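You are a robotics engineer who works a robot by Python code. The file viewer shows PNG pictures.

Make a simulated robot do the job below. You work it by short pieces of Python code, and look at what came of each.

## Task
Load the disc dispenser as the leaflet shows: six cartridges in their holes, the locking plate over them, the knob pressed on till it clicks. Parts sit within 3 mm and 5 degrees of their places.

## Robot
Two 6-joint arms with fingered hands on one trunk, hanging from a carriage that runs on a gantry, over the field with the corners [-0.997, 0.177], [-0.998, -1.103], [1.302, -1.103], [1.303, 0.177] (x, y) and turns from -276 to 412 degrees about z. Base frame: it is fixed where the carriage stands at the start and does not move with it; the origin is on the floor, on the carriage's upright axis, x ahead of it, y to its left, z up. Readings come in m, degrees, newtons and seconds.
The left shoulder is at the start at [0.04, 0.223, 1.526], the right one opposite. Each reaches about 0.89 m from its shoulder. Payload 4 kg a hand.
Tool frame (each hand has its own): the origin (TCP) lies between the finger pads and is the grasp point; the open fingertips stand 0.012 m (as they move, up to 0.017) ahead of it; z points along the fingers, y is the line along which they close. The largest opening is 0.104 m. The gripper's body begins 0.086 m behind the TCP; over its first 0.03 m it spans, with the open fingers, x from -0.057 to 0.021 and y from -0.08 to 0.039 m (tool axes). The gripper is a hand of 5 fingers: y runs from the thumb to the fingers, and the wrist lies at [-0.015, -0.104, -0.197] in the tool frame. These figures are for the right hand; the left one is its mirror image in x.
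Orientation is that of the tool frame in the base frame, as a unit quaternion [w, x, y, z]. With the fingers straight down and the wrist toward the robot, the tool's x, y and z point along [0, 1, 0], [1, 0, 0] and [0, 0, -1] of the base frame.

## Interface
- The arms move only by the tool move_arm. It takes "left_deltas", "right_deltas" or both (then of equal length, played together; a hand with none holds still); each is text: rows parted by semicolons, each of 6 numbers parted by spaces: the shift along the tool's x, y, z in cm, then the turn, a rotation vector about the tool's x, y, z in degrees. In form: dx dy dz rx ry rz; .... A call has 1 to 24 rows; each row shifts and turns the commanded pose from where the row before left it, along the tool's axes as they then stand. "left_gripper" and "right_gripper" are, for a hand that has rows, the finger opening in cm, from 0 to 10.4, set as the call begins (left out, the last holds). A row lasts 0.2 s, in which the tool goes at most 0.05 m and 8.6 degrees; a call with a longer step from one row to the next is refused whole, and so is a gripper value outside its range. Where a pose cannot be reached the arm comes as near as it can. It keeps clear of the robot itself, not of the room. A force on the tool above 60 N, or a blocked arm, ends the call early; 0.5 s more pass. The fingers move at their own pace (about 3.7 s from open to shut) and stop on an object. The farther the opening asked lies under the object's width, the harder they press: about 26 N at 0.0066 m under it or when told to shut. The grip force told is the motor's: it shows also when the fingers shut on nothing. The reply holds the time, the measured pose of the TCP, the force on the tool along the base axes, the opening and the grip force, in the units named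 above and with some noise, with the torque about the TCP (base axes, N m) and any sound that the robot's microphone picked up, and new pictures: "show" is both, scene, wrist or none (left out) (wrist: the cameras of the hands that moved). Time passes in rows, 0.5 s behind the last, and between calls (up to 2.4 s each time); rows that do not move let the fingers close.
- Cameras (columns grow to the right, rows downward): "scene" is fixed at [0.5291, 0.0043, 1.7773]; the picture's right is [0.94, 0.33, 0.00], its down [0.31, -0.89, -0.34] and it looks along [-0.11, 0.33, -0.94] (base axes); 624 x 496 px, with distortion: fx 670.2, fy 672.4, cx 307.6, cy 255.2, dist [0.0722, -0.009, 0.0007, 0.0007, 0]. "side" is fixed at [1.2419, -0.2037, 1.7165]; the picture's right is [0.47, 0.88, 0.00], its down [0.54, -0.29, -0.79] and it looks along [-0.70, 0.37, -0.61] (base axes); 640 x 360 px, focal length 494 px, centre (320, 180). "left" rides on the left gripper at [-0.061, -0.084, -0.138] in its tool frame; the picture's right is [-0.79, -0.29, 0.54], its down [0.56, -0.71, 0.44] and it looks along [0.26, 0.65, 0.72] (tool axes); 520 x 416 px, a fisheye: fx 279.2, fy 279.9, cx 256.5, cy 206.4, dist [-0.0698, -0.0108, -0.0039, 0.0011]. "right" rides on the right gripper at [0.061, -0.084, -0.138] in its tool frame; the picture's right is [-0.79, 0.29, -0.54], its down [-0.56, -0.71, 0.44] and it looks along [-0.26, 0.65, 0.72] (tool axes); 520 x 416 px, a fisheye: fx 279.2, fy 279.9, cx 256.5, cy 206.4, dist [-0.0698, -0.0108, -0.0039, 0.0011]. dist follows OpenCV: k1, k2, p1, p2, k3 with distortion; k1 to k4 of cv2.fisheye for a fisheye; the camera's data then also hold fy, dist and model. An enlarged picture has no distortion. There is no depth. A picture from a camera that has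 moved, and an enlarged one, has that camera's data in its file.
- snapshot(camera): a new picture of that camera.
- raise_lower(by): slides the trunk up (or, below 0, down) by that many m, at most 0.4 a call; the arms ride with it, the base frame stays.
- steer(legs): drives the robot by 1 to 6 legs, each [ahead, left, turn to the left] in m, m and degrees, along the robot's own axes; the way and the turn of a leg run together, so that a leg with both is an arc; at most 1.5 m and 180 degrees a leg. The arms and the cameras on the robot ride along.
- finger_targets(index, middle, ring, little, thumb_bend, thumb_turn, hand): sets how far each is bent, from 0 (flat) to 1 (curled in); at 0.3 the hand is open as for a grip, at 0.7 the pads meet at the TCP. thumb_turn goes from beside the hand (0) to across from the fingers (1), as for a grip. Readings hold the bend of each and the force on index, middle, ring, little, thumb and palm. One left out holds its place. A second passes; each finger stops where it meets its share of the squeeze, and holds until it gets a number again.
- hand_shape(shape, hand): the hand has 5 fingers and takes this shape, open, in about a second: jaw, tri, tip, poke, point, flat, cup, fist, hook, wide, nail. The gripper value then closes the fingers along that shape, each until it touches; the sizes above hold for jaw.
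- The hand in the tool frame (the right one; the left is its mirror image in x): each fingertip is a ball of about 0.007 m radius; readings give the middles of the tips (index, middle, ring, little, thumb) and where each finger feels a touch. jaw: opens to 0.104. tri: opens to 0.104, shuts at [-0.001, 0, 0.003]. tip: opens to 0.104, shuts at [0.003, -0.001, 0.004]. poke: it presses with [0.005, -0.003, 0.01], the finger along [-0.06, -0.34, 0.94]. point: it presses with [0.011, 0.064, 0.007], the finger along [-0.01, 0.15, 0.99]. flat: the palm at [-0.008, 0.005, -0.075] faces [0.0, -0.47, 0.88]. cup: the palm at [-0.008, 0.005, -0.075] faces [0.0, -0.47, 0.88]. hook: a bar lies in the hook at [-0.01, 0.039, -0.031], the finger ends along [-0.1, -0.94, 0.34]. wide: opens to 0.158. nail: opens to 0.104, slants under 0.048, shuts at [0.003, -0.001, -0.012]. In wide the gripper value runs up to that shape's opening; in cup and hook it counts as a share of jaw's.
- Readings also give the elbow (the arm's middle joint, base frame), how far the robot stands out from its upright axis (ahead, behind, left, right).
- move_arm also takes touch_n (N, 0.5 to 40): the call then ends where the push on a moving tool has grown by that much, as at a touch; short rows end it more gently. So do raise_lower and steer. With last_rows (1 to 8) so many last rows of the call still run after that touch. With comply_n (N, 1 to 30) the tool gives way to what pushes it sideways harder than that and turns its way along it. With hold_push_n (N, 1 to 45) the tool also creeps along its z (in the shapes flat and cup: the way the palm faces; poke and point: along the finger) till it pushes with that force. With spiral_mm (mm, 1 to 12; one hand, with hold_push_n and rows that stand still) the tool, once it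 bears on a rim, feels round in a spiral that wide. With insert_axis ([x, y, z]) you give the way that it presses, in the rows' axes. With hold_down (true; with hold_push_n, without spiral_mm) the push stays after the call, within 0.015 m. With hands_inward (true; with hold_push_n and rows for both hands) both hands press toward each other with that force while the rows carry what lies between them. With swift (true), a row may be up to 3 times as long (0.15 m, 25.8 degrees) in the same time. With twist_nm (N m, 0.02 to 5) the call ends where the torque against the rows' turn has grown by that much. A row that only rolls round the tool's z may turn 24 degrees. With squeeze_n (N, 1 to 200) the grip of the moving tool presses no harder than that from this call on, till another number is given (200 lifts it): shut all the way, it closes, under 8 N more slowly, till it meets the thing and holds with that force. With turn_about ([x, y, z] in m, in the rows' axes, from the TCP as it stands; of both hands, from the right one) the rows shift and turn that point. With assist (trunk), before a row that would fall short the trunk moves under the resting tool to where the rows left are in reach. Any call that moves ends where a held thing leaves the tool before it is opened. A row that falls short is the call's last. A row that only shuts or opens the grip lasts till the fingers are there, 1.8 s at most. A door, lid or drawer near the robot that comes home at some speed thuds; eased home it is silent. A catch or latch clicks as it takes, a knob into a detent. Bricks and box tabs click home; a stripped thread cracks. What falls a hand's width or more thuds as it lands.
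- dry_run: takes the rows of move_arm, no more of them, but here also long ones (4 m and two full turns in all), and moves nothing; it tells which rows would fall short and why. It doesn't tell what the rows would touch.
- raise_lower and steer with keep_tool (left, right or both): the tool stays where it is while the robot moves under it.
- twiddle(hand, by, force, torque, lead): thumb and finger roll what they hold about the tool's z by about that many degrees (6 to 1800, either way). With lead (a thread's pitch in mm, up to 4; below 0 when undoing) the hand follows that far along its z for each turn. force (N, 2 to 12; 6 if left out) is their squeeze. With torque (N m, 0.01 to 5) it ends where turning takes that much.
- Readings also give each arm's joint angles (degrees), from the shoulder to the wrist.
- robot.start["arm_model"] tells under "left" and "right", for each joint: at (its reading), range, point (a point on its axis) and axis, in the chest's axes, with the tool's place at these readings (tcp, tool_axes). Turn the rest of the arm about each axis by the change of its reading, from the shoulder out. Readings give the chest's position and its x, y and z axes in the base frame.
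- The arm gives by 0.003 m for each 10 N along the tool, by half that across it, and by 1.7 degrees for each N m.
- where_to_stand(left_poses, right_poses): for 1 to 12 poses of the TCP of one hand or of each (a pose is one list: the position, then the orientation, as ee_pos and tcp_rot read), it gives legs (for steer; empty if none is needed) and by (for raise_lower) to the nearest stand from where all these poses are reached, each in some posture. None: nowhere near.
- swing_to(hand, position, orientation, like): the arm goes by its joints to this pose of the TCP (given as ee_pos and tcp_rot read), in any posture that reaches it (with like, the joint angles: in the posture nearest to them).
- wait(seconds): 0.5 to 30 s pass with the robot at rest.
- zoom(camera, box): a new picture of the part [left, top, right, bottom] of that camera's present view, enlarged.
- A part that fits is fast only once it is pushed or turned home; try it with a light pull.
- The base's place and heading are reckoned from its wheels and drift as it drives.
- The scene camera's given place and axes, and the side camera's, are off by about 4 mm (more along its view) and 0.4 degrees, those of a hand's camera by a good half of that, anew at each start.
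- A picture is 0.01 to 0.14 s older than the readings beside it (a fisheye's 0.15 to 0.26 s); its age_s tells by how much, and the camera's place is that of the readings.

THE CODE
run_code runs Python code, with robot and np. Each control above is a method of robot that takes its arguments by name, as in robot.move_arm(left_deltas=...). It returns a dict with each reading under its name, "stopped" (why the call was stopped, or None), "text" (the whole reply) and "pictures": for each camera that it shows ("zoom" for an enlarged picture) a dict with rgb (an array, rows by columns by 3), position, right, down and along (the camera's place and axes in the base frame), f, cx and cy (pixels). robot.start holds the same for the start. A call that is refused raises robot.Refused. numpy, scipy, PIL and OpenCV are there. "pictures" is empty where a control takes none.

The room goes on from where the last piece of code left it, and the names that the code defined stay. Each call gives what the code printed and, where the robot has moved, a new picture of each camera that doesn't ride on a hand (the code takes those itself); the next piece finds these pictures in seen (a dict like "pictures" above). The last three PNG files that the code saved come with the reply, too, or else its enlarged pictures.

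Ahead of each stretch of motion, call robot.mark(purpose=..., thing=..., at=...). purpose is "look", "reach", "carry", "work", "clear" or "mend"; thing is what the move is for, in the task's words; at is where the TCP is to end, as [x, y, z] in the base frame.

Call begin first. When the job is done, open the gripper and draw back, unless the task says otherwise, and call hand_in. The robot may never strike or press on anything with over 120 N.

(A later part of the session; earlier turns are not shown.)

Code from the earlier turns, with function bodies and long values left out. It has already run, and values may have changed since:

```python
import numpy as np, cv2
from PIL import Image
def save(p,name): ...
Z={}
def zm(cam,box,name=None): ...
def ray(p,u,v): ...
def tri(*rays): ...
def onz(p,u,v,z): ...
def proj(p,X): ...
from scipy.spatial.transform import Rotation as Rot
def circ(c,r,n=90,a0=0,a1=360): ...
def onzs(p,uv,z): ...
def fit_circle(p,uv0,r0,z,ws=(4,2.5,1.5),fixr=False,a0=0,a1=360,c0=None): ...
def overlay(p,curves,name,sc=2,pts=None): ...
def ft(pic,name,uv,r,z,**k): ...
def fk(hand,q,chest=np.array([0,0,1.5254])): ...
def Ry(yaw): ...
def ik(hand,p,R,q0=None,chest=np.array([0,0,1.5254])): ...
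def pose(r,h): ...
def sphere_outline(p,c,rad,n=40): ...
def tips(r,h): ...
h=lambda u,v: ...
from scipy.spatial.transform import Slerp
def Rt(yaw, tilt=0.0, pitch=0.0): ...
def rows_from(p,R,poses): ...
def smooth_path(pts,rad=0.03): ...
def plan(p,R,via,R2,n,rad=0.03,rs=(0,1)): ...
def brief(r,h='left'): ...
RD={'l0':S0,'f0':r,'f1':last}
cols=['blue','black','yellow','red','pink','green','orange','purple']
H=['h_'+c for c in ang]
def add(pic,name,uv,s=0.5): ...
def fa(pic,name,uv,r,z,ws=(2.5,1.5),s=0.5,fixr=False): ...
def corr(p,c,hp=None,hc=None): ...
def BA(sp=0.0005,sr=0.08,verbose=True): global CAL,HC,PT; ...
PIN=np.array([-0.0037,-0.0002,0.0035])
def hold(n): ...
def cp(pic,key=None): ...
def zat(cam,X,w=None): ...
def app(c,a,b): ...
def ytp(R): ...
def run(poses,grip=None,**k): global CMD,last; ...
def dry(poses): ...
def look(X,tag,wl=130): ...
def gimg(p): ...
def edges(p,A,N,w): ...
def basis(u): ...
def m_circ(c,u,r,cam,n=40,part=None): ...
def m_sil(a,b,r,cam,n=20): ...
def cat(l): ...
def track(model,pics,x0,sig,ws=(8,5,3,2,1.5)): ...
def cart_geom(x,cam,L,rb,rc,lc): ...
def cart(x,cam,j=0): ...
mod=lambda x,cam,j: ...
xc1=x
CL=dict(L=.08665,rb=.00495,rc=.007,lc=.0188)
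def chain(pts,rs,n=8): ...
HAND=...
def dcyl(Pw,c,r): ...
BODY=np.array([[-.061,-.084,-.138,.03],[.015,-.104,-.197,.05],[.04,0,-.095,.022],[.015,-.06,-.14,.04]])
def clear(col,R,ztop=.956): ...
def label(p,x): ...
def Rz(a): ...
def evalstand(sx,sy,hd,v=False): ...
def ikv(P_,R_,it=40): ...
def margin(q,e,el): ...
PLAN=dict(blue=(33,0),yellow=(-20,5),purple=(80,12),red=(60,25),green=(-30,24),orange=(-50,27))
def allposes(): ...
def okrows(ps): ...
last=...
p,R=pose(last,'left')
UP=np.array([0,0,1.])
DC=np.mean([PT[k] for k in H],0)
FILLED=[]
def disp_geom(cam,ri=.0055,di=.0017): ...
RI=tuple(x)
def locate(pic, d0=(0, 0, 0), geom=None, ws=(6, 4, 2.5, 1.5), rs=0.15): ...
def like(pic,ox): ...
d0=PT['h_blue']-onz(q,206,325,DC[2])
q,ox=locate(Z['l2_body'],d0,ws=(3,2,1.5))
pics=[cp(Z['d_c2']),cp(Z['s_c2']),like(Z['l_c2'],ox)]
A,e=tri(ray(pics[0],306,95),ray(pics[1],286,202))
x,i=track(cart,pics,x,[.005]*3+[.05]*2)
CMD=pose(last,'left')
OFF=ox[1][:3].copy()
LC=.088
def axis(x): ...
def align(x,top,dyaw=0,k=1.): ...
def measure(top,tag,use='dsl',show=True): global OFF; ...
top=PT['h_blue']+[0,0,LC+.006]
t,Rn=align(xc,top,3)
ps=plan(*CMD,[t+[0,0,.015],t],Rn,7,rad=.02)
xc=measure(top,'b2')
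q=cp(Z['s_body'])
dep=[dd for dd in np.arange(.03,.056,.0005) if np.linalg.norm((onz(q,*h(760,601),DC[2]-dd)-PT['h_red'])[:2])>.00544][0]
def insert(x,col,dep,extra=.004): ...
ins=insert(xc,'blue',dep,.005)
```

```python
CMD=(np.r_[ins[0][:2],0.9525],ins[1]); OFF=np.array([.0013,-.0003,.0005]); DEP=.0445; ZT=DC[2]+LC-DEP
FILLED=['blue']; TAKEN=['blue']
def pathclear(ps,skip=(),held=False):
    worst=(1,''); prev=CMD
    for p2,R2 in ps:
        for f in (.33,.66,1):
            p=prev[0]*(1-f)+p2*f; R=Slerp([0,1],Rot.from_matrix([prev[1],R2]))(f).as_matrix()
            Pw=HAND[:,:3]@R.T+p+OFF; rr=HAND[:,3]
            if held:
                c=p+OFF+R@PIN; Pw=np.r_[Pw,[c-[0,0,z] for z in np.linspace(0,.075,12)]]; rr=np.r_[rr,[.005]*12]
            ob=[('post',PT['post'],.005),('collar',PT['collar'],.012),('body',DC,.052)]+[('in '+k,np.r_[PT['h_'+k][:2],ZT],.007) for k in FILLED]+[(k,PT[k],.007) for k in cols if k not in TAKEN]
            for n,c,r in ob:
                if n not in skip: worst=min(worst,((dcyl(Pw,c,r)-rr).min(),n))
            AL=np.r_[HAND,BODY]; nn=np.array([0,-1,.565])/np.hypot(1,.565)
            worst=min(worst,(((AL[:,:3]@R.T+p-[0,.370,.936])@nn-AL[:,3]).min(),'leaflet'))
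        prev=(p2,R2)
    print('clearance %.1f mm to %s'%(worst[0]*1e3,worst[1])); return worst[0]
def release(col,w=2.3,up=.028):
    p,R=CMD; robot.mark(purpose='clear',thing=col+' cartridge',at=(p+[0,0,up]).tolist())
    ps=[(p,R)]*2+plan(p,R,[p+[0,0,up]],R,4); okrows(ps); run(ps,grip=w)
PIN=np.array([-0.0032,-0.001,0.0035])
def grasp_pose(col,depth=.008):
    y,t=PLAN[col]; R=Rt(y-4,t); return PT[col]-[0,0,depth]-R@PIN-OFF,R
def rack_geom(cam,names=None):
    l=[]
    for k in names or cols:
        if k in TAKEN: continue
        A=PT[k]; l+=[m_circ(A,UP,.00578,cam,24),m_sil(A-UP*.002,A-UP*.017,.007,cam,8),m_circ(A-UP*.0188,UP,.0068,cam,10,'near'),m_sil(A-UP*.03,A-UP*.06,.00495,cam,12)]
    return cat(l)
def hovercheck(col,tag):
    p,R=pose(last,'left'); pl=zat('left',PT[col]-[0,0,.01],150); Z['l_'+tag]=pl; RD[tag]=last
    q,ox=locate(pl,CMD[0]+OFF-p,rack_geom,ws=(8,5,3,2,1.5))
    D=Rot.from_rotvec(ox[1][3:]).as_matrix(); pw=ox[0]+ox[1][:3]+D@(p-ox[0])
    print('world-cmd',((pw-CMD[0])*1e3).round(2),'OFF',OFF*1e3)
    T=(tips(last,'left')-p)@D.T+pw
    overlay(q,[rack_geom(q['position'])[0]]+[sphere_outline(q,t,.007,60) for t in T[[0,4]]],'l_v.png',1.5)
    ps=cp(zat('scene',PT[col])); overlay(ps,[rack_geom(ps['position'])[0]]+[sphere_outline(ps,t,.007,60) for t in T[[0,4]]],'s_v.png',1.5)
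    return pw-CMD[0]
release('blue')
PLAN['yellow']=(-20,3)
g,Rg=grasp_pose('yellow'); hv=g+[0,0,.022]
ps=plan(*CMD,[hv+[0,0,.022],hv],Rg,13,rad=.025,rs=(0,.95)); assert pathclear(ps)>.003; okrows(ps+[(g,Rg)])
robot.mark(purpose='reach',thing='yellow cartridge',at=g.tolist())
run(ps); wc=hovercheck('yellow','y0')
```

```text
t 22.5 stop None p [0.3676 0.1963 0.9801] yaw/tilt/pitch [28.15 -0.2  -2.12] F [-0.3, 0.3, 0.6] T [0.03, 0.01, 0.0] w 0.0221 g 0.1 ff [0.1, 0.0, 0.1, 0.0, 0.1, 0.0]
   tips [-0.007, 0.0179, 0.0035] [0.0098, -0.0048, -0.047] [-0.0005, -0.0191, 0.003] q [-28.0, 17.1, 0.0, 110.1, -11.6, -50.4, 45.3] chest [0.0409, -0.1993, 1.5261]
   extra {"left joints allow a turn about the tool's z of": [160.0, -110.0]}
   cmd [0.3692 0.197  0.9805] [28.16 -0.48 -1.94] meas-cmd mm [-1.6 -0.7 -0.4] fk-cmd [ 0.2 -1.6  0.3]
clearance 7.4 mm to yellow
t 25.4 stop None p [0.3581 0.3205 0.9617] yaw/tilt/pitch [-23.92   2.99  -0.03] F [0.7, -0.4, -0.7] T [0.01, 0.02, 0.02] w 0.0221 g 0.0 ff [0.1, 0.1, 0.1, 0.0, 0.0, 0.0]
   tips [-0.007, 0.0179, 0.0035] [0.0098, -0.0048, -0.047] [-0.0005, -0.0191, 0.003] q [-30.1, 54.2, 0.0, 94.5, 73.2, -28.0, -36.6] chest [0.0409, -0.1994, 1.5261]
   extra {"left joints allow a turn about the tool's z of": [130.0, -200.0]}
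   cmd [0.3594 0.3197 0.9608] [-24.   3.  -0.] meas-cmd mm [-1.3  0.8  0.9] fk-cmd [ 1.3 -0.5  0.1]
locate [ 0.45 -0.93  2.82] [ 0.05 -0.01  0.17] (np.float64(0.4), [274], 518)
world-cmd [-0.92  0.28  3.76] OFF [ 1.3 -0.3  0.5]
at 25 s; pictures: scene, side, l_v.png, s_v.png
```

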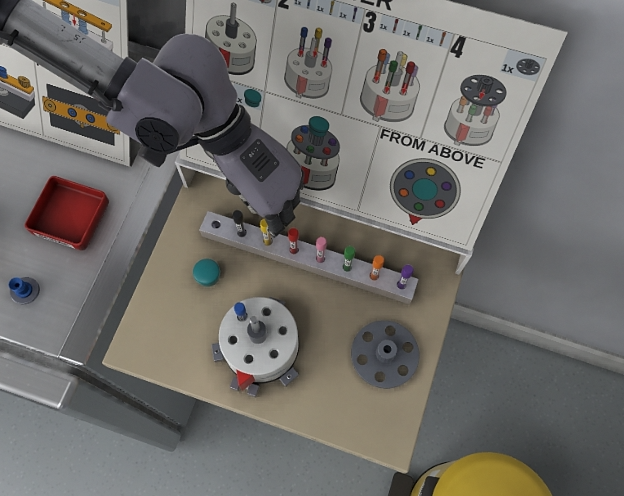

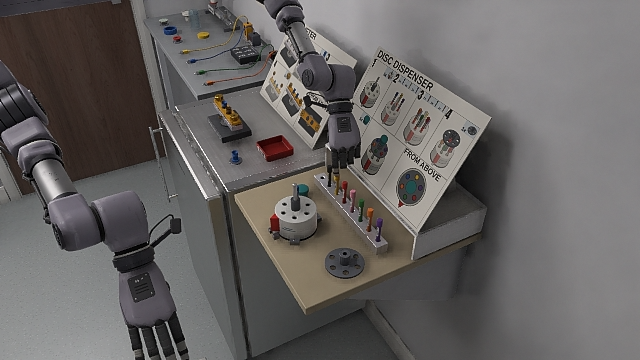

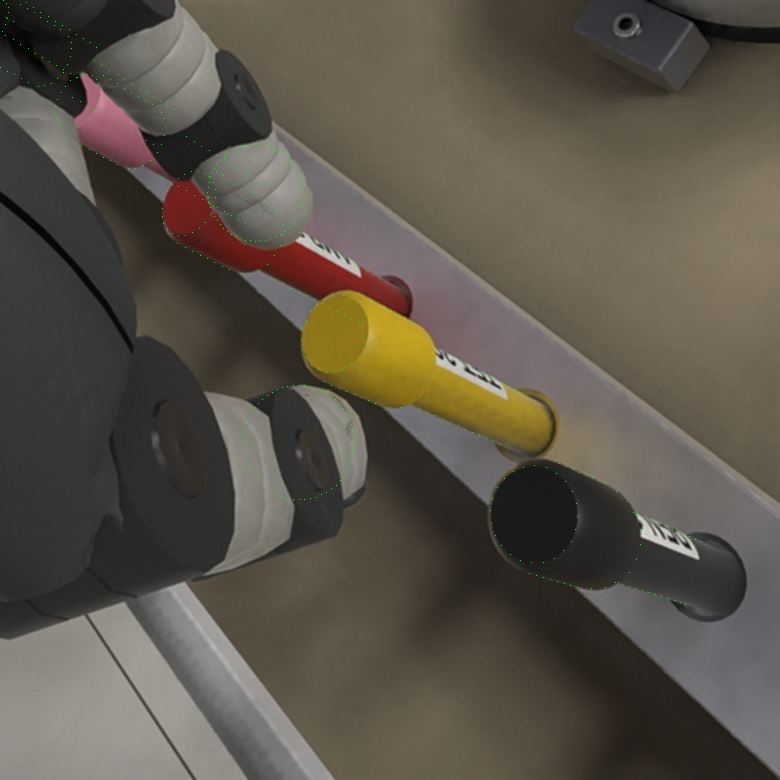

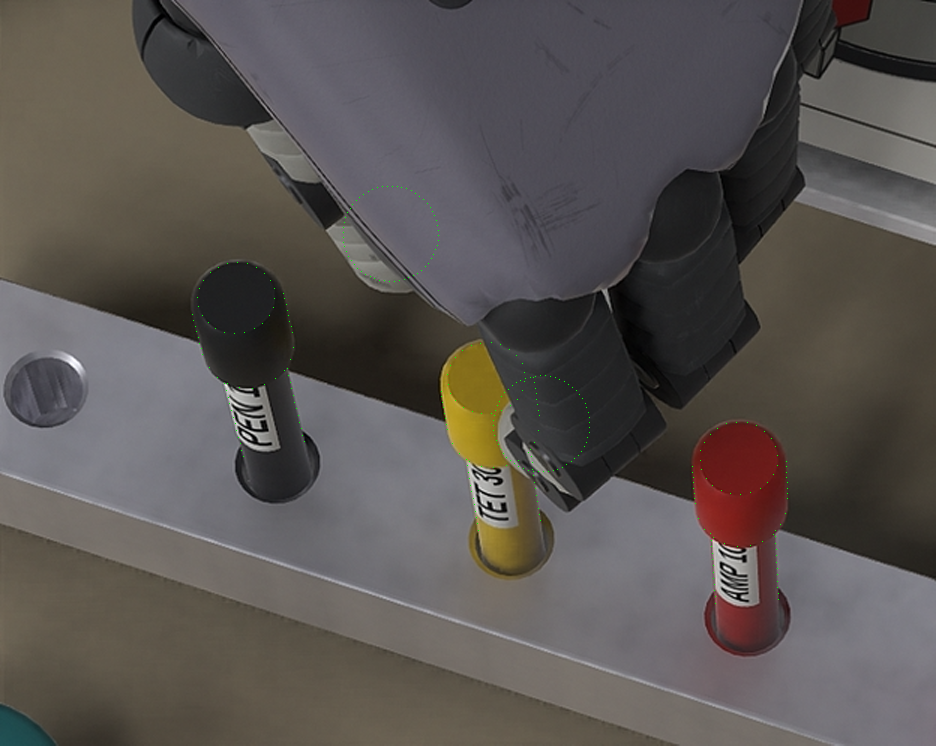

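```python
OCC=np.r_[HAND,np.array(chain([(-4,-38,-62),(0,-35,-90),(5,-50,-130)],[15,24,32])+chain([(-5,10,-90),(0,-15,-105)],[17,22])+chain([(20,12,-90),(20,-30,-120)],[20,28])+chain([(42,5,-92),(35,-30,-120)],[16,24]))]
def unocc(X,cam,p,R,extra=()):
    Cn=OCC[:,:3]@R.T+p; rr=OCC[:,3]+.001
    if len(extra): Cn=np.r_[Cn,extra[:,:3]]; rr=np.r_[rr,extra[:,3]]
    d=X-cam; L=np.linalg.norm(d,axis=1); d/=L[:,None]; t=d@(Cn-cam).T
    dist2=((Cn-cam)**2).sum(1)[None]-t**2
    return ~((dist2<rr[None]**2)&(t<L[:,None]-.004)&(t>0)).any(1)
def solids():
    s=[np.r_[PT['post']-[0,0,z],.0048] for z in np.arange(.005,.05,.003)]+[np.r_[PT['collar']-[0,0,z],.0115] for z in (.012,.018)]
    for k in cols:
        if k in TAKEN and k not in FILLED: continue
        A=np.r_[PT['h_'+k][:2],ZT] if k in FILLED else PT[k]
        s+=[np.r_[A-[0,0,z],.0066] for z in (.007,.01,.013)]+[np.r_[A-[0,0,z],.0046] for z in np.arange(.02,.04 if k in FILLED else .06,.003)]
    return np.array(s)
def locate2(pics,ws=(8,5,3,2,1.5),geom=None):
    p,R=pose(last,'left'); d0=CMD[0]+OFF-p; qs=[cp(x) for x in pics]; o=qs[0]['position']; cam=o+d0
    X,T=geom(cam) if geom else cat([disp_geom(cam,*RI),rack_geom(cam)]); k=unocc(X,cam,p+d0,R,solids())&((X-cam)@qs[0]['along']>.03); X,T=X[k],T[k]
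    def mod(x,cam,j):
        D=Rot.from_rotvec(x[3:]).as_matrix(); return (X-o-x[:3])@D+o, T@D
    x,i=track(mod,qs,np.r_[d0,0,0,0],[.003]*3+[np.radians(.15)/4]*3,ws=ws)
    D=Rot.from_rotvec(x[3:]).as_matrix(); pw=o+x[:3]+D@(p-o)
    print('locate',(x[:3]*1e3).round(2),np.degrees(x[3:]).round(2),i,'world-cmd',((pw-CMD[0])*1e3).round(2),'rot-cmd',Rot.from_matrix(D@R@CMD[1].T).as_rotvec(degrees=True).round(2))
    return [like(x_,(o,x)) for x_ in pics],pw,D@R
def hovercheck(col,tag,show=True):
    p,R=pose(last,'left'); pl=zat('left',PT[col]-[0,0,.01],150); pb=zat('left',DC+[0,0,.02],140); Z['l_'+tag]=pl; RD[tag]=last
    qs,pw,Rw=locate2([pl,pb]); T=np.array(last['left_fingertips'])@Rw.T+pw
    pd=cp(zat('side',PT[col]))
    if show:
        overlay(qs[1],[disp_geom(qs[1]['position'],*RI)[0]],'b_v.png',1)
        for q,n in ((qs[0],'l'),(pd,'d')): overlay(q,[rack_geom(q['position'])[0]]+[sphere_outline(q,t,.007,60) for t in T[[0,4]]],n+'_v.png',1.5)
    return pw-CMD[0]
wc=hovercheck('yellow','y0')
def seated(col):
    q=cp(zat('scene',DC+[0,0,.03])); o=fit_circle(q,None,.00578,ZT,ws=(8,5,3,1.5),fixr=True,c0=np.r_[PT['h_'+col][:2],ZT]); print(col,'cap offset mm',((o['c']-PT['h_'+col])[:2]*1e3).round(2),o['mad']); return q
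q=seated('blue')
```

```text
locate [ 0.82 -0.93  3.37] [-0.03  0.15  0.31] (np.float64(0.2), [170, 232], 426) world-cmd [-0.98  0.34  3.96] rot-cmd [-0.06  0.13  0.38]
blue cap offset mm [0.18 0.25] 0.02218898739056452
at 25 s; pictures: b_v.png, l_v.png, d_v.png
```

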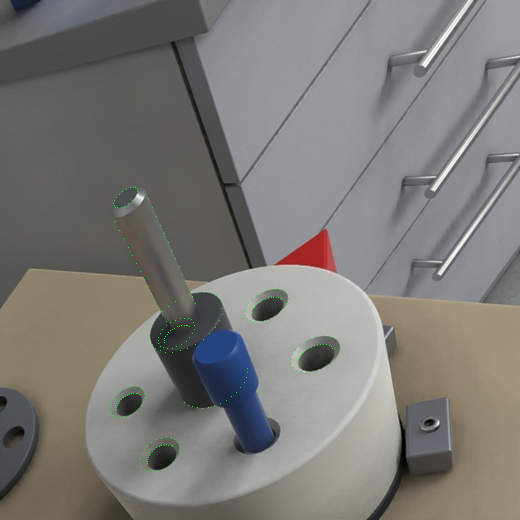

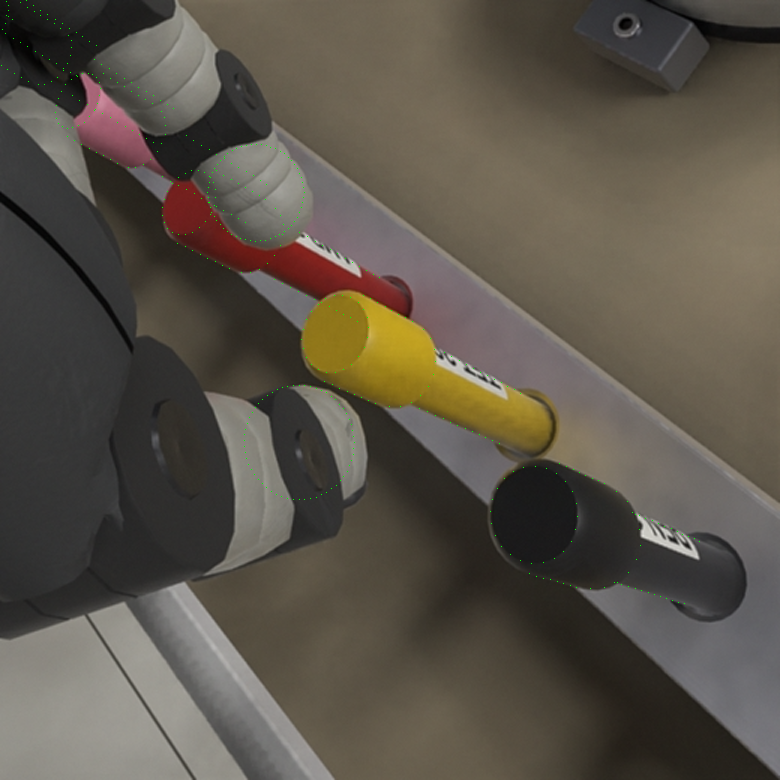

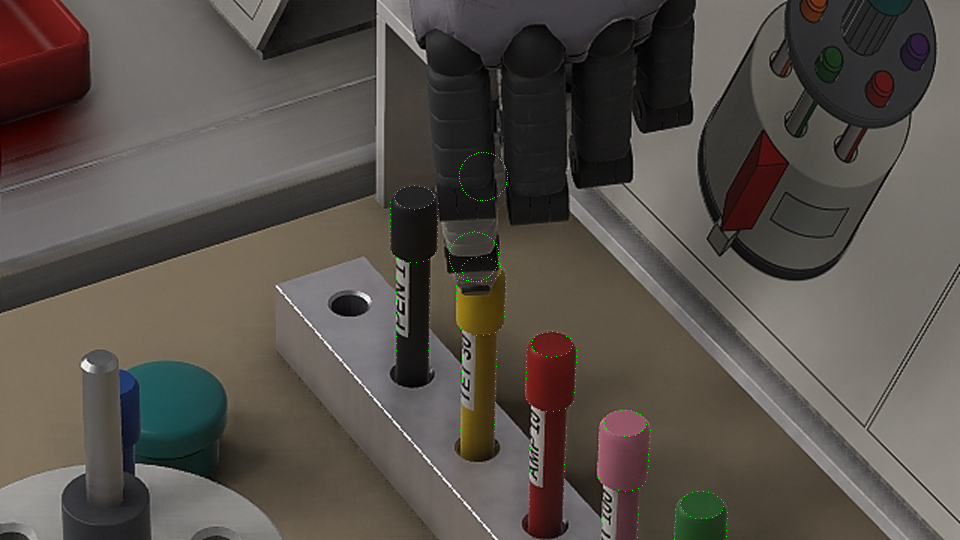

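```python
def pick(col,wc,depth=.008):
    global OFF
    OFF=wc.copy(); g,Rg=grasp_pose(col,depth)
    ps=plan(*CMD,[g+[0,0,.012],g],Rg,4,rad=.008); assert pathclear(ps,skip=(col,))>.001; okrows(ps)
    robot.mark(purpose='reach',thing=col+' cartridge',at=g.tolist())
    run(ps); w2=hovercheck(col,col+'1',show=False); d=OFF-w2; d[2]=0; print('fine corr',d*1e3)
    assert np.linalg.norm(d)<.0035
    OFF=w2.copy()
    run([(CMD[0]+d,CMD[1])]*3,grip=0,squeeze_n=10)
    assert .007<last['left_width']<.015 and last['left_finger forces'][0]>3, 'grip?'
    TAKEN.append(col)
def carry(col,off2,n=16,hov=.008):
    global OFF
    p,R=CMD; top=PT['h_'+col]+[0,0,LC+hov]; Rn=Rt(*PLAN[col]); t=top+Rn@R.T@(p+OFF-PT[col])-off2
    zc=t[2]+.012
    ps=plan(p,R,[[p[0],p[1],zc+.003],[t[0],t[1],zc],t],Rn,n,rad=[.048,.025],rs=(.3,.9)); OFF=np.array(off2)
    assert pathclear(ps,held=True)>-.002; okrows(ps)
    robot.mark(purpose='carry',thing=col+' cartridge',at=(t-[0,0,hov+DEP]).tolist())
    run(ps); return top
def measure(top,tag,use='dsl',show=True,zmin=None):
    global OFF
    top=np.array(top,float)
    pl=zat('left',(top-[0,0,.05])*.7+DC*.3,150); pd=zat('side',top-[0,0,.055]); ps=zat('scene',top-[0,0,.06])
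    Z['l_'+tag],Z['d_'+tag],Z['s_'+tag]=pl,pd,ps; RD[tag]=last
    (q,),pw,Rw=locate2([pl],ws=(12,8,5,3,2,1.5)); top0=top+pw-CMD[0]-OFF; OFF=pw-CMD[0]
    allp=dict(d=cp(pd),s=cp(ps),l=q); pics=[allp[c] for c in use]; x0=np.r_[top0,0,0]
    K=[]
    for pc in pics:
        X=cart(x0,pc['position'])[0]; K.append(unocc(X,pc['position'],pw,Rw,solids())&(X[:,2]>DC[2]+.001))
    mod=lambda x,cam,j:tuple(a[K[j]] for a in cart(x,cam))
    js=[j for j in range(len(pics)) if K[j].sum()>10]; pics=[pics[j] for j in js]; K=[K[j] for j in js]
    x,i=track(mod,pics,x0,[.003]*3+[.05]*2,ws=(10,8,5,3,2,1.5))
    b=x[:3]+axis(x)*LC
    print('top',x[:3],'bottom',b,'tilt deg',np.degrees(x[3:5]).round(2),[use[j] for j in js],i,'in tool',(Rw.T@(x[:3]-pw)*1e3).round(1))
    if show:
        for c in 'sdl': overlay(allp[c],[disp_geom(allp[c]['position'],*RI)[0],cart(x,allp[c]['position'])[0]],c+'_v.png',1.5)
    return x
pick('yellow',wc)
top=carry('yellow',np.array([0.0,0.0,.002]),15)
xc=measure(top,'y2'); print('bottom - hole mm',((xc[:3]+axis(xc)*LC-PT['h_yellow'])*1e3).round(2))
```

```text
clearance 7.2 mm to black
t 26.7 stop None p [0.3582 0.3186 0.9355] yaw/tilt/pitch [-23.92   2.83  -0.06] F [-0.2, -0.3, 0.6] T [0.0, 0.0, -0.01] w 0.0221 g 0.0 ff [0.1, 0.1, 0.0, 0.1, 0.0, 0.1]
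   tips [-0.007, 0.0179, 0.0035] [0.0098, -0.0048, -0.047] [-0.0005, -0.0191, 0.003] q [-25.7, 49.1, 0.0, 89.5, 73.8, -31.0, -43.0] chest [0.0409, -0.1994, 1.5261]
   extra {"left joints allow a turn about the tool's z of": [130.0, -200.0]}
   cmd [0.3617 0.3191 0.9353] [-24.   3.   0.] meas-cmd mm [-3.5 -0.5  0.2] fk-cmd [-0.9 -1.   0.4]
locate [-0.42 -0.24  2.61] [ 0.19 -0.61  0.04] (np.float64(0.49), [91, 119], 405) world-cmd [-2.51 -0.23  3.97] rot-cmd [ 0.01 -0.6   0.11]
fine corr [1.5277 0.5621 0.    ]
t 27.7 stop None p [0.3611 0.3216 0.9356] yaw/tilt/pitch [-23.92   2.83  -0.06] F [0.2, -0.2, -0.4] T [0.02, -0.01, 0.0] w 0.0092 g 10.2 ff [5.5, 0.0, 0.1, 0.0, 5.5, 0.0]
   tips [-0.0057, 0.0086, 0.0034] [0.0098, -0.0043, -0.0482] [0.0009, -0.014, 0.0028] q [-25.2, 49.0, 0.0, 89.0, 73.9, -31.3, -43.3] chest [0.0409, -0.1994, 1.5261]
   extra {'left_mean force': [0.34, -0.03, 0.52], 'left_touch': [[-0.0056, 0.0035, 0.0031], None, None, None, [-0.0019, -0.0094, 0.0023]], 'right_mean force': [0.16, -0.07, -0.31], "left joints allow a turn about the tool's z of": [130.0, -210.0]}
   cmd [0.3632 0.3197 0.9353] [-24.   3.   0.] meas-cmd mm [-2.1  1.9  0.3] fk-cmd [-0.9  0.4  0.1]
clearance 7.6 mm to red
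t 31.1 stop None p [0.398  0.2122 1.0021] yaw/tilt/pitch [-19.79   2.8   -0.01] F [0.2, -0.4, 0.5] T [0.0, 0.01, 0.02] w 0.0092 g 4.2 ff [4.1, 0.1, 0.0, 0.0, 4.4, 0.0]
   tips [-0.0066, 0.0093, 0.0044] [0.0098, -0.0033, -0.0557] [0.0, -0.0135, 0.0039] q [-26.0, 40.2, 0.0, 111.4, 38.0, -43.9, -8.2] chest [0.0409, -0.1994, 1.5261]
   extra {'left_touch': [[-0.0068, 0.0047, 0.004], None, None, None, [-0.003, -0.0079, 0.0029]], "left joints allow a turn about the tool's z of": [100.0, -150.0]}
   cmd [0.4006 0.2129 1.0029] [-20.   3.  -0.] meas-cmd mm [-2.6 -0.7 -0.8] fk-cmd [-0.1 -1.2  0.9]
locate [0.89 1.04 1.27] [-0.06  0.05  0.07] (np.float64(0.11), [278], 485) world-cmd [-1.82  0.33  0.37] rot-cmd [-0.25  0.11  0.28]
top [0.3956 0.2093 1.0134] bottom [0.395  0.2084 0.9254] tilt deg [-0.36 -0.52] ['d', 's', 'l'] (np.float64(0.4), [62, 31, 116], 78) in tool [ -4.3  -1.6 -10.4]
bottom - hole mm [-3.55 -1.96 12.19]
at 31 s; pictures: scene, side, s_v.png, d_v.png, l_v.png
```

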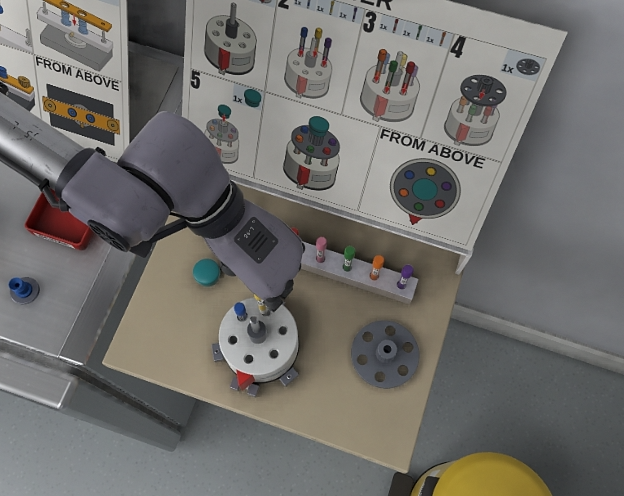

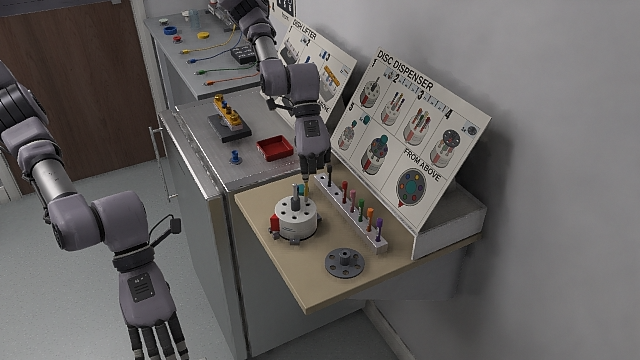

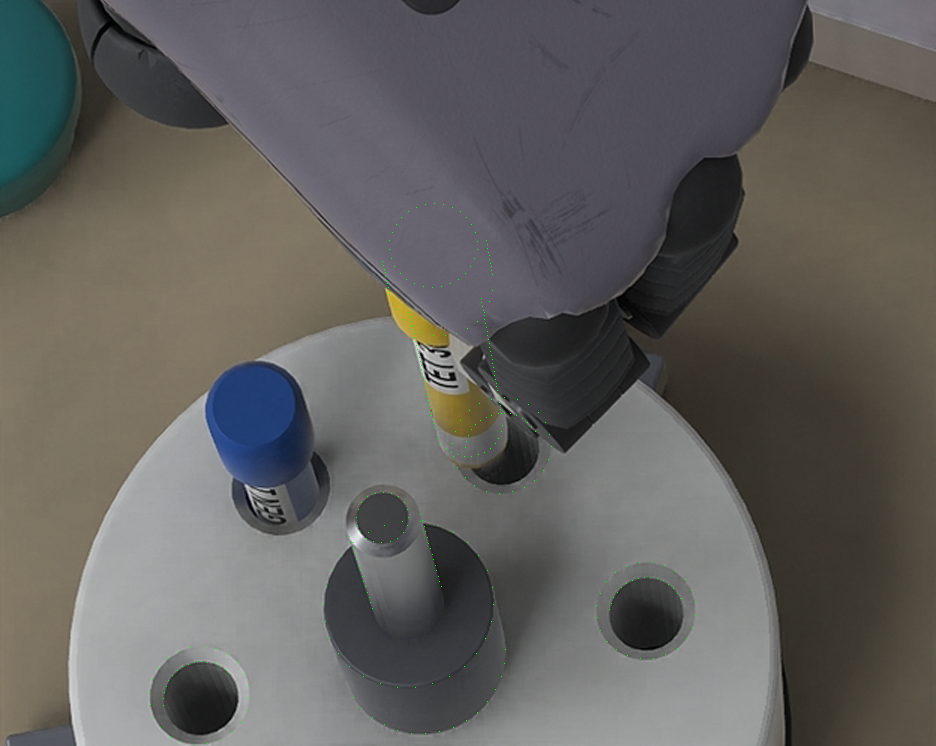

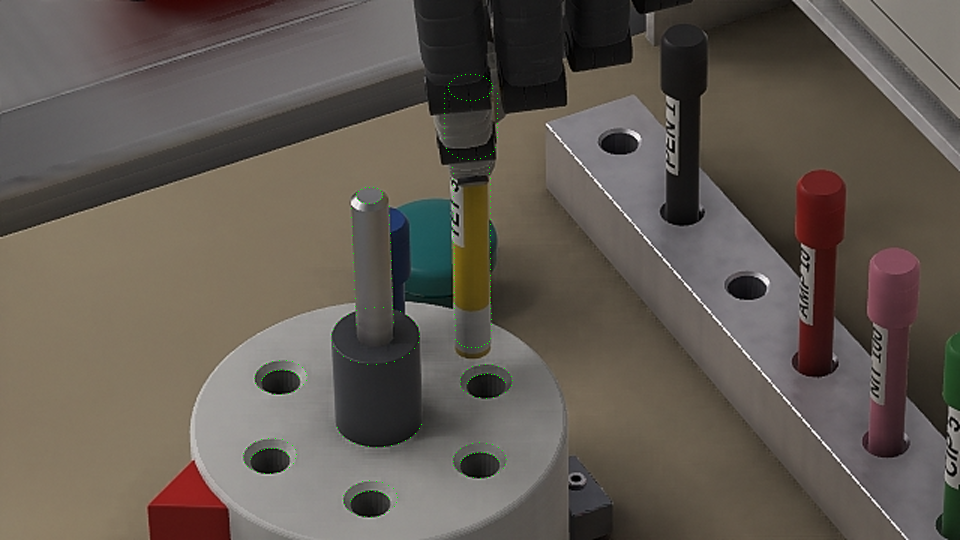

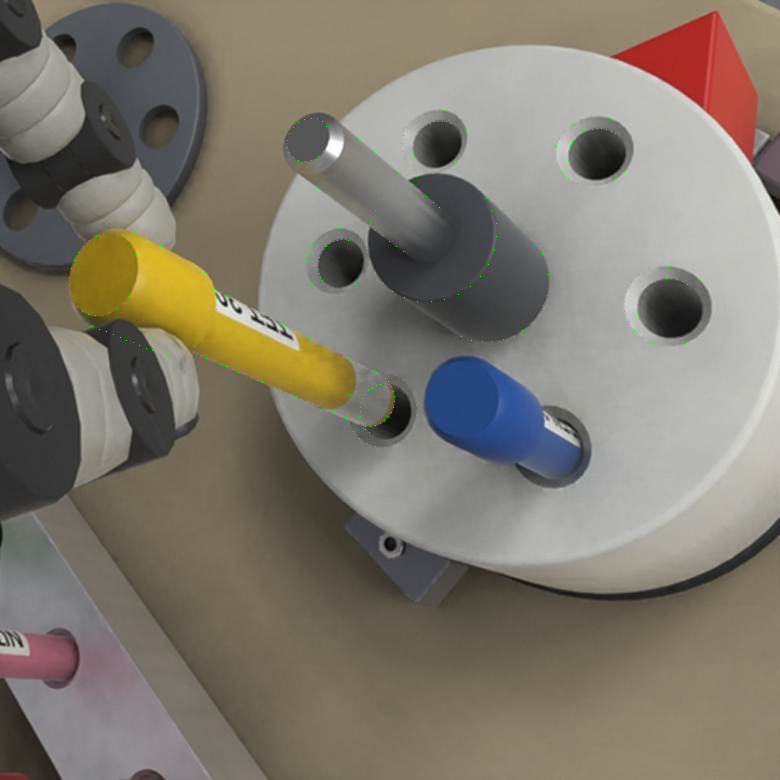

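```python
def cart_geom(x,cam,L,rb,rc,lc,lb=.0715):
    A=x[:3]; u=np.array([x[3],x[4],-1.]); u/=np.linalg.norm(u)
    return cat([m_circ(A,-u,.00578,cam,30),m_sil(A+u*.002,A+u*(lc-.002),rc,cam,10),m_circ(A+u*lc,-u,rc-.0002,cam,12,'near'),m_sil(A+u*(lc+.008),A+u*(L-.003),rb,cam,30),m_circ(A+u*(L-.001),-u,rb,cam,14,'near'),m_circ(A+u*lb,-u,rb,cam,24,'near')])
x,i=track(lambda x,cam,j:cart_geom(xc1,cam,**CL,lb=x[0]),[cp(Z['d_cc1']),cp(Z['s_cc1'])],[.0715],[.003],ws=(4,2,1.5)); print('band',x); CL['lb']=x[0]
(q,),pw,Rw=locate2([Z['l_y2']])
pics=[cp(Z['d_y2']),cp(Z['s_y2']),q]
for name,pc,box in zip('abc',pics,[(270,90,370,280),(240,170,380,340),(30,130,300,320)]):
    im=Image.fromarray(np.asarray(pc['rgb']).astype('uint8')).crop(box); s=5 if name!='c' else 4
    im=np.array(im.resize((im.width*s,im.height*s),Image.BICUBIC))
    for u,v in proj(pc,cart(xc,pc['position'])[0]): cv2.circle(im,(int((u+.5-box[0])*s),int((v+.5-box[1])*s)),1,(0,255,0),-1)
    Image.fromarray(im).save(name+'.png')
d=xc[:3]-[0,0,.04]-q['position']; d/=np.linalg.norm(d)
for s in (0,.002,.004,.006):
    x0=xc+np.r_[d*s,0,0]; K=[unocc(cart(x0,pc['position'])[0],pc['position'],pw,Rw,solids()) for pc in pics]
    x,i=track(lambda x,cam,j:tuple(a[K[j]] for a in cart(x,cam)),pics,x0,[.003]*3+[.05]*2,ws=(8,5,3,2,1.5)); print(s,x*1e3,i,(Rw.T@(x[:3]-pw)*1e3).round(1))
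```

```text
band [0.0706]
locate [0.9  1.04 1.25] [-0.06  0.05  0.07] (np.float64(0.11), [276], 478) world-cmd [-1.82  0.33  0.35] rot-cmd [-0.25  0.11  0.28]
0 [ 396.9444  209.6463 1011.472   -23.5964  -14.9641] (np.float64(0.47), [80, 45, 113], 86) [-3.6 -0.5 -8.4]
0.002 [ 396.7024  209.5686 1011.8732  -14.4252  -12.9639] (np.float64(0.48), [78, 36, 122], 88) [-3.7 -0.7 -8.8]
0.004 [ 396.6068  209.5369 1012.0698  -12.509   -10.9491] (np.float64(0.45), [73, 32, 130], 94) [-3.8 -0.8 -9. ]
0.006 [ 397.9057  209.8608 1010.312    -9.1664   -7.2773] (np.float64(0.4), [49, 34, 138], 104) [-3.1  0.3 -7.2]
at 31 s; pictures: a.png, b.png, c.png
```

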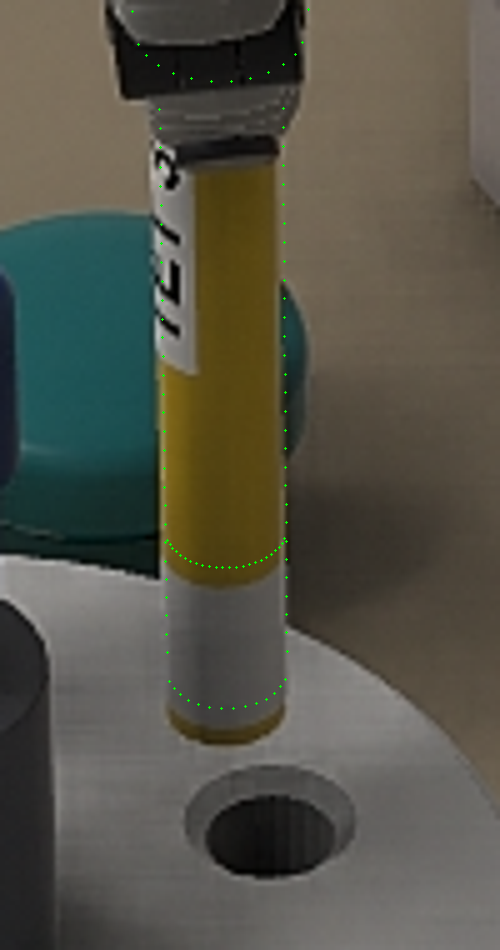

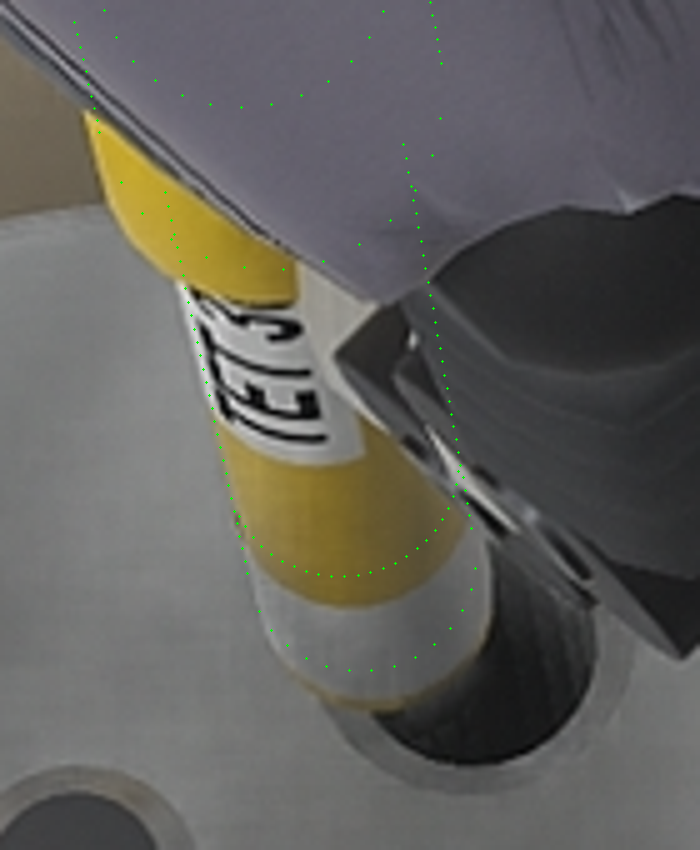

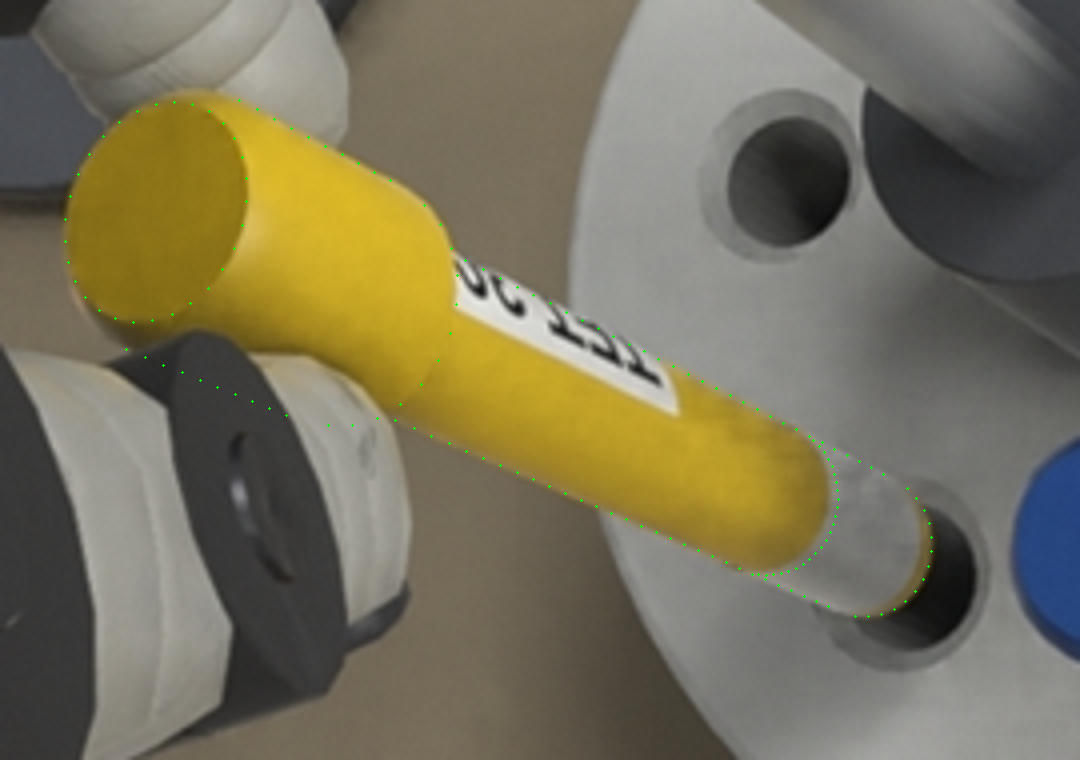

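```python
def cart_geom(x,cam,L,rb,rc,lc,lb=.0706):
    A=x[:3]; u=np.array([x[3],x[4],-1.]); u/=np.linalg.norm(u)
    return cat([m_circ(A,-u,.00578,cam,30),m_sil(A+u*.002,A+u*(lc-.002),rc,cam,10),m_circ(A+u*lc,-u,rc-.0002,cam,12,'near'),m_sil(A+u*(lc+.008),A+u*(L-.003),rb,cam,30),m_circ(A+u*lb,-u,rb,cam,36,'near')])
def montage(pics,x,name='m.png',model=None,pad=14,size=520):
    ims=[]
    for pc in pics:
        uv=proj(pc,(model or cart)(x,pc['position'])[0]); c=(uv.max(0)+uv.min(0))/2; hw=(uv.max(0)-uv.min(0)).max()/2+pad
        box=[int(c[0]-hw),int(c[1]-hw)]; box+=[box[0]+int(2*hw),box[1]+int(2*hw)]; s=size/int(2*hw)
        im=np.array(Image.fromarray(np.asarray(pc['rgb']).astype('uint8')).crop(box).resize((size,size),Image.BICUBIC))
        for u,v in uv: cv2.circle(im,(int((u+.5-box[0])*s),int((v+.5-box[1])*s)),1,(0,255,255),-1)
        ims.append(im)
    Image.fromarray(np.hstack(ims)).save(name)
for s in (0,.003,.006):
    x0=xc+np.r_[d*s,0,0]; K=[unocc(cart(xc,pc['position'])[0],pc['position'],pw,Rw,solids()) for pc in pics]
    x,i=track(lambda x,cam,j:tuple(a[K[j]] for a in cart(x,cam)),pics,x0,[.003]*3+[.05]*2,ws=(10,8,5,3,2,1.5)); print(s,x*1e3,i,(Rw.T@(x[:3]-pw)*1e3).round(1))
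montage(pics,x)
```

```text
0 [ 397.0386  209.6409 1011.4265  -26.542   -14.2803] (np.float64(0.44), [78, 44, 113], 84) [-3.6 -0.4 -8.4]
0.003 [ 396.3039  209.436  1012.4819   -1.1039   -6.3115] (np.float64(0.28), [51, 39, 140], 84) [-3.9 -1.  -9.5]
0.006 [ 396.3998  209.4641 1012.3634   -1.6269   -6.4201] (np.float64(0.3), [53, 38, 140], 84) [-3.9 -0.9 -9.3]
at 31 s; pictures: m.png
```

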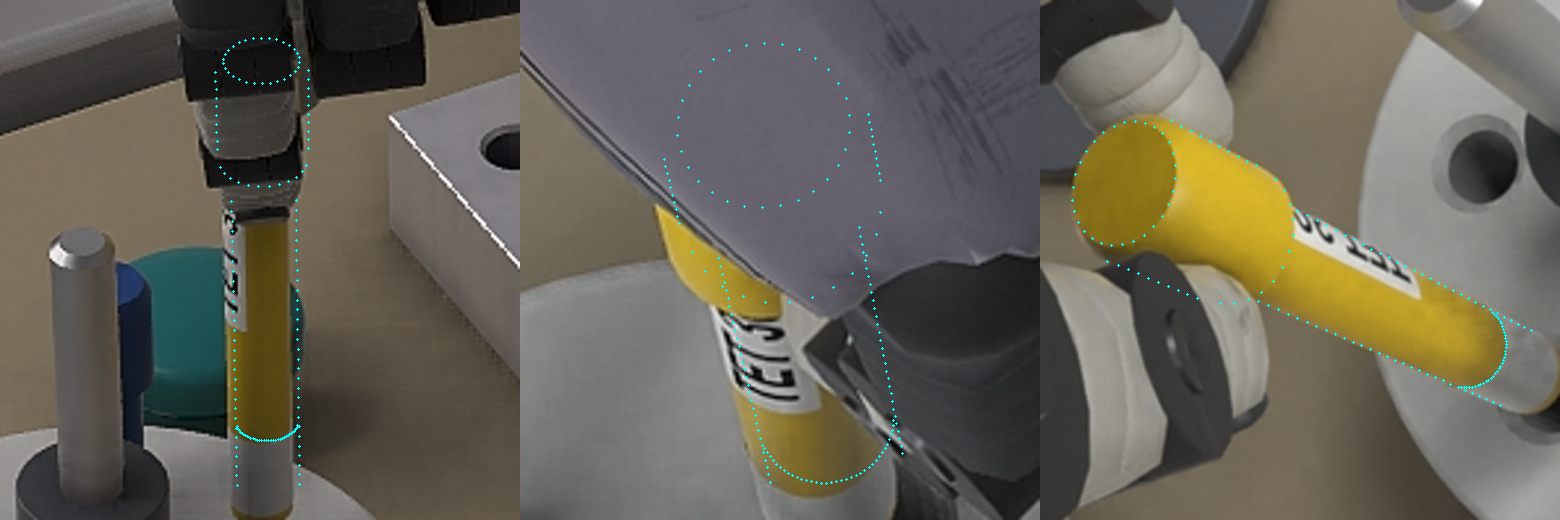

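```python
last=robot.wait(seconds=0.5); brief(last)
def measure(top,tag,use='dsl',show=True,zmin=None):
    global OFF
    top=np.array(top,float)
    pl=zat('left',(top-[0,0,.05])*.7+DC*.3,150); pd=zat('side',top-[0,0,.055]); ps=zat('scene',top-[0,0,.06])
    Z['l_'+tag],Z['d_'+tag],Z['s_'+tag]=pl,pd,ps; RD[tag]=last
    (q,),pw,Rw=locate2([pl],ws=(12,8,5,3,2,1.5)); top0=top+pw-CMD[0]-OFF; OFF=pw-CMD[0]
    allp=dict(d=cp(pd),s=cp(ps),l=q); pics=[allp[c] for c in use]; x0=np.r_[top0,0,0]
    K=[]
    for pc in pics:
        X=cart(x0,pc['position'])[0]; K.append(unocc(X,pc['position'],pw,Rw,solids())&(X[:,2]>DC[2]+.001))
    mod=lambda x,cam,j:tuple(a[K[j]] for a in cart(x,cam))
    js=[j for j in range(len(pics)) if K[j].sum()>10]; pics=[pics[j] for j in js]; K=[K[j] for j in js]
    x,i=track(mod,pics,x0,[.003]*3+[.05]*2,ws=(12,10,8,5,3,2,1.5))
    b=x[:3]+axis(x)*LC
    print('top',x[:3],'bottom',b,'tilt deg',np.degrees(x[3:5]).round(2),[use[j] for j in js],i,[int(k.sum()) for k in K],'in tool',(Rw.T@(x[:3]-pw)*1e3).round(1))
    montage(list(allp.values()),x,pad=25)
    return x
xc=measure(x[:3],'y3'); print('bottom - hole mm',((xc[:3]+axis(xc)*LC-PT['h_yellow'])*1e3).round(2))
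```

```text
t 31.6 stop None p [0.3978 0.2123 1.0021] yaw/tilt/pitch [-19.79   2.8   -0.01] F [-0.1, -0.5, -0.6] T [0.0, 0.0, -0.03] w 0.0092 g 4.1 ff [4.1, 0.0, 0.0, 0.1, 4.4, 0.1]
   tips [-0.0066, 0.0093, 0.0044] [0.0098, -0.0033, -0.0557] [0.0, -0.0135, 0.0039] q [-26.1, 40.2, 0.0, 111.4, 38.0, -43.8, -8.2] chest [0.0409, -0.1994, 1.5261]
   extra {'left_mean force': [-0.32, -0.26, -0.18], 'left_touch': [[-0.0069, 0.0048, 0.0039], None, None, None, [-0.0037, -0.0081, 0.0029]], 'right_mean force': [0.18, 0.04, 0.12]}
locate [ 0.81  0.16 -0.22] [-0.05  0.02  0.07] (np.float64(0.11), [269], 480) world-cmd [-2.04 -0.44 -1.07] rot-cmd [-0.25  0.08  0.28]
top [0.3953 0.2086 1.0119] bottom [0.3956 0.208  0.9239] tilt deg [ 0.16 -0.35] ['d', 's', 'l'] (np.float64(0.22), [84, 58, 140], 86) [86, 60, 143] in tool [ -4.2  -1.7 -10.3]
bottom - hole mm [-3.   -2.37 10.64]
at 32 s; pictures: scene, side, m.png
```

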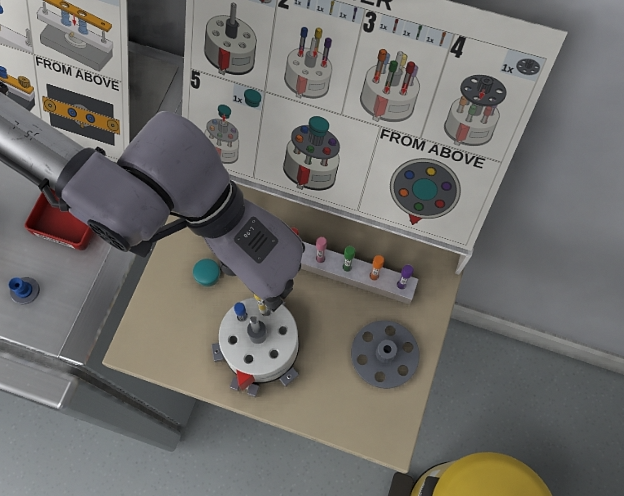

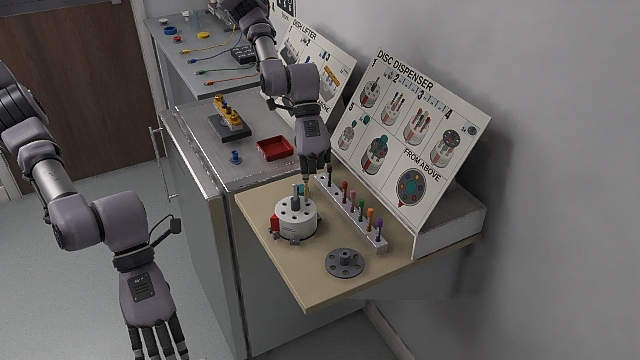

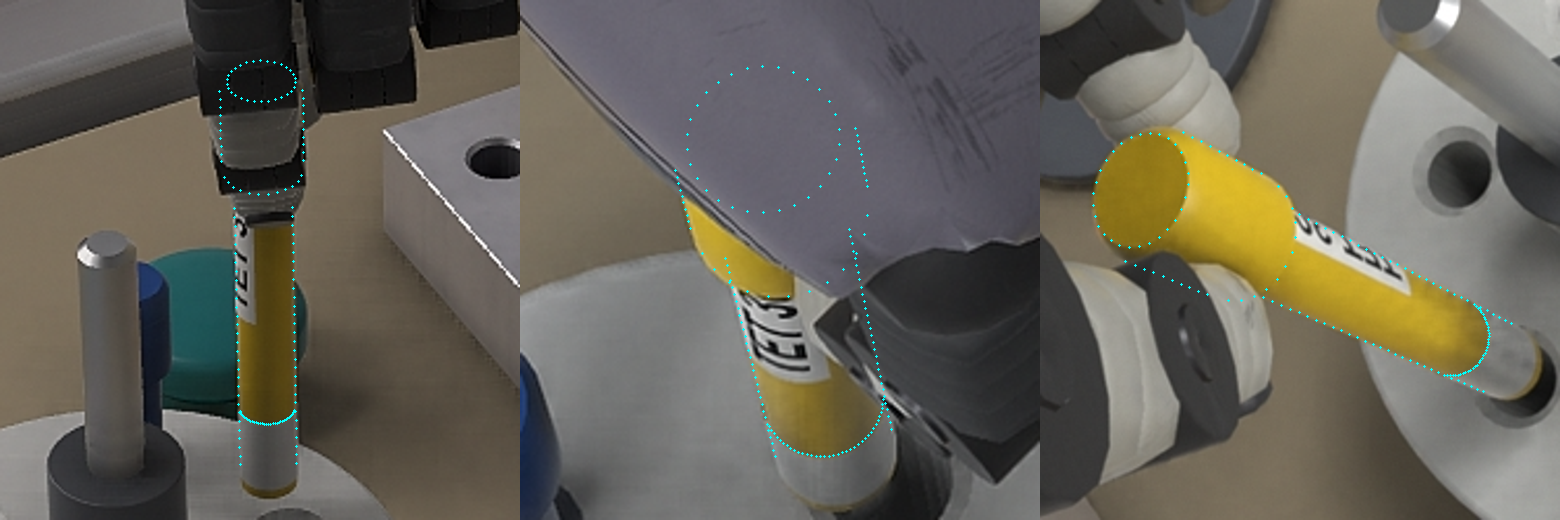

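```python
def insert(x,col,extra=.004):
    global CMD
    hole=PT['h_'+col]; t,Rn=align(x,np.r_[hole[:2],x[2]]); gap=x[2]-LC-hole[2]; D=gap+DEP
    z1=max(gap-.003,.002)
    ps=[((CMD[0]*.3+t*.7)-[0,0,z1*.4],Rn),(t-[0,0,z1],Rn)]
    zs=list(np.linspace(z1,D-.004,int(np.ceil((D-.004-z1)/.0048))+1)[1:])+[D-.002]+list(np.arange(D-.001,D+extra+1e-6,.001))
    ps+=[(t-[0,0,z],Rn) for z in zs]; assert pathclear(ps[:-3])>0; okrows(ps); run(ps,touch_n=3); print('expected z',t[2]-D)
    if last['stopped']: CMD=(np.r_[t[:2],CMD[0][2]+.0003],Rn)
    return abs(CMD[0][2]-(t[2]-D))<.0025 and bool(last['stopped'])
ok=insert(xc,'yellow'); print(ok)
xs=measure(np.r_[PT['h_yellow'][:2],ZT],'y4')
```

```text
clearance 10.5 mm to collar
t 35.8 stop stopped in row 19 (left hand): the force on the tool changed by as much as was asked; the commanded pose now lies on the row's line, as far along as the tool got p [0.4015 0.2145 0.9462] yaw/tilt/pitch [-19.73   3.34   0.17] F [-0.3, -0.6, -0.7] T [-0.04, -0.01, 0.01] w 0.0098 g 7.8 ff [7.1, 0.0, 0.0, 0.0, 6.8, 0.1]
   tips [-0.0066, 0.0094, 0.0032] [0.0103, -0.0038, -0.059] [-0.0002, -0.0118, 0.0021] q [-20.8, 32.0, 0.0, 100.6, 39.2, -42.3, -20.0] chest [0.0409, -0.1994, 1.5261]
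   extra {'left_touch': [[-0.006, 0.0047, 0.0036], None, None, None, [-0.0037, -0.0077, 0.0015]], "left joints allow a turn about the tool's z of": [120.0, -180.0], 'stopped in row 19 (left hand)': "the force on the tool changed by as much as was asked; the commanded pose now lies on the row's line, as far along as the tool got"}
   cmd [0.4038 0.2148 0.9438] [-20.01   3.28   0.27] meas-cmd mm [-2.3 -0.3  2.4] fk-cmd [-1.3 -0.2  2.6]
   CMD reset to measured
expected z 0.947757160843641
True
locate [2.06 1.17 1.21] [-0.02  0.13  0.07] (np.float64(0.13), [236], 440) world-cmd [-0.57  0.98  0.67] rot-cmd [0.01 0.02 0.35]
top [0.3992 0.2107 0.9565] bottom [0.3974 0.2108 0.8685] tilt deg [-1.15  0.02] ['l'] (np.float64(0.17), [62], 65) [65] in tool [-5.6 -2.2 -9.6]
at 36 s; pictures: scene, side, m.png
```

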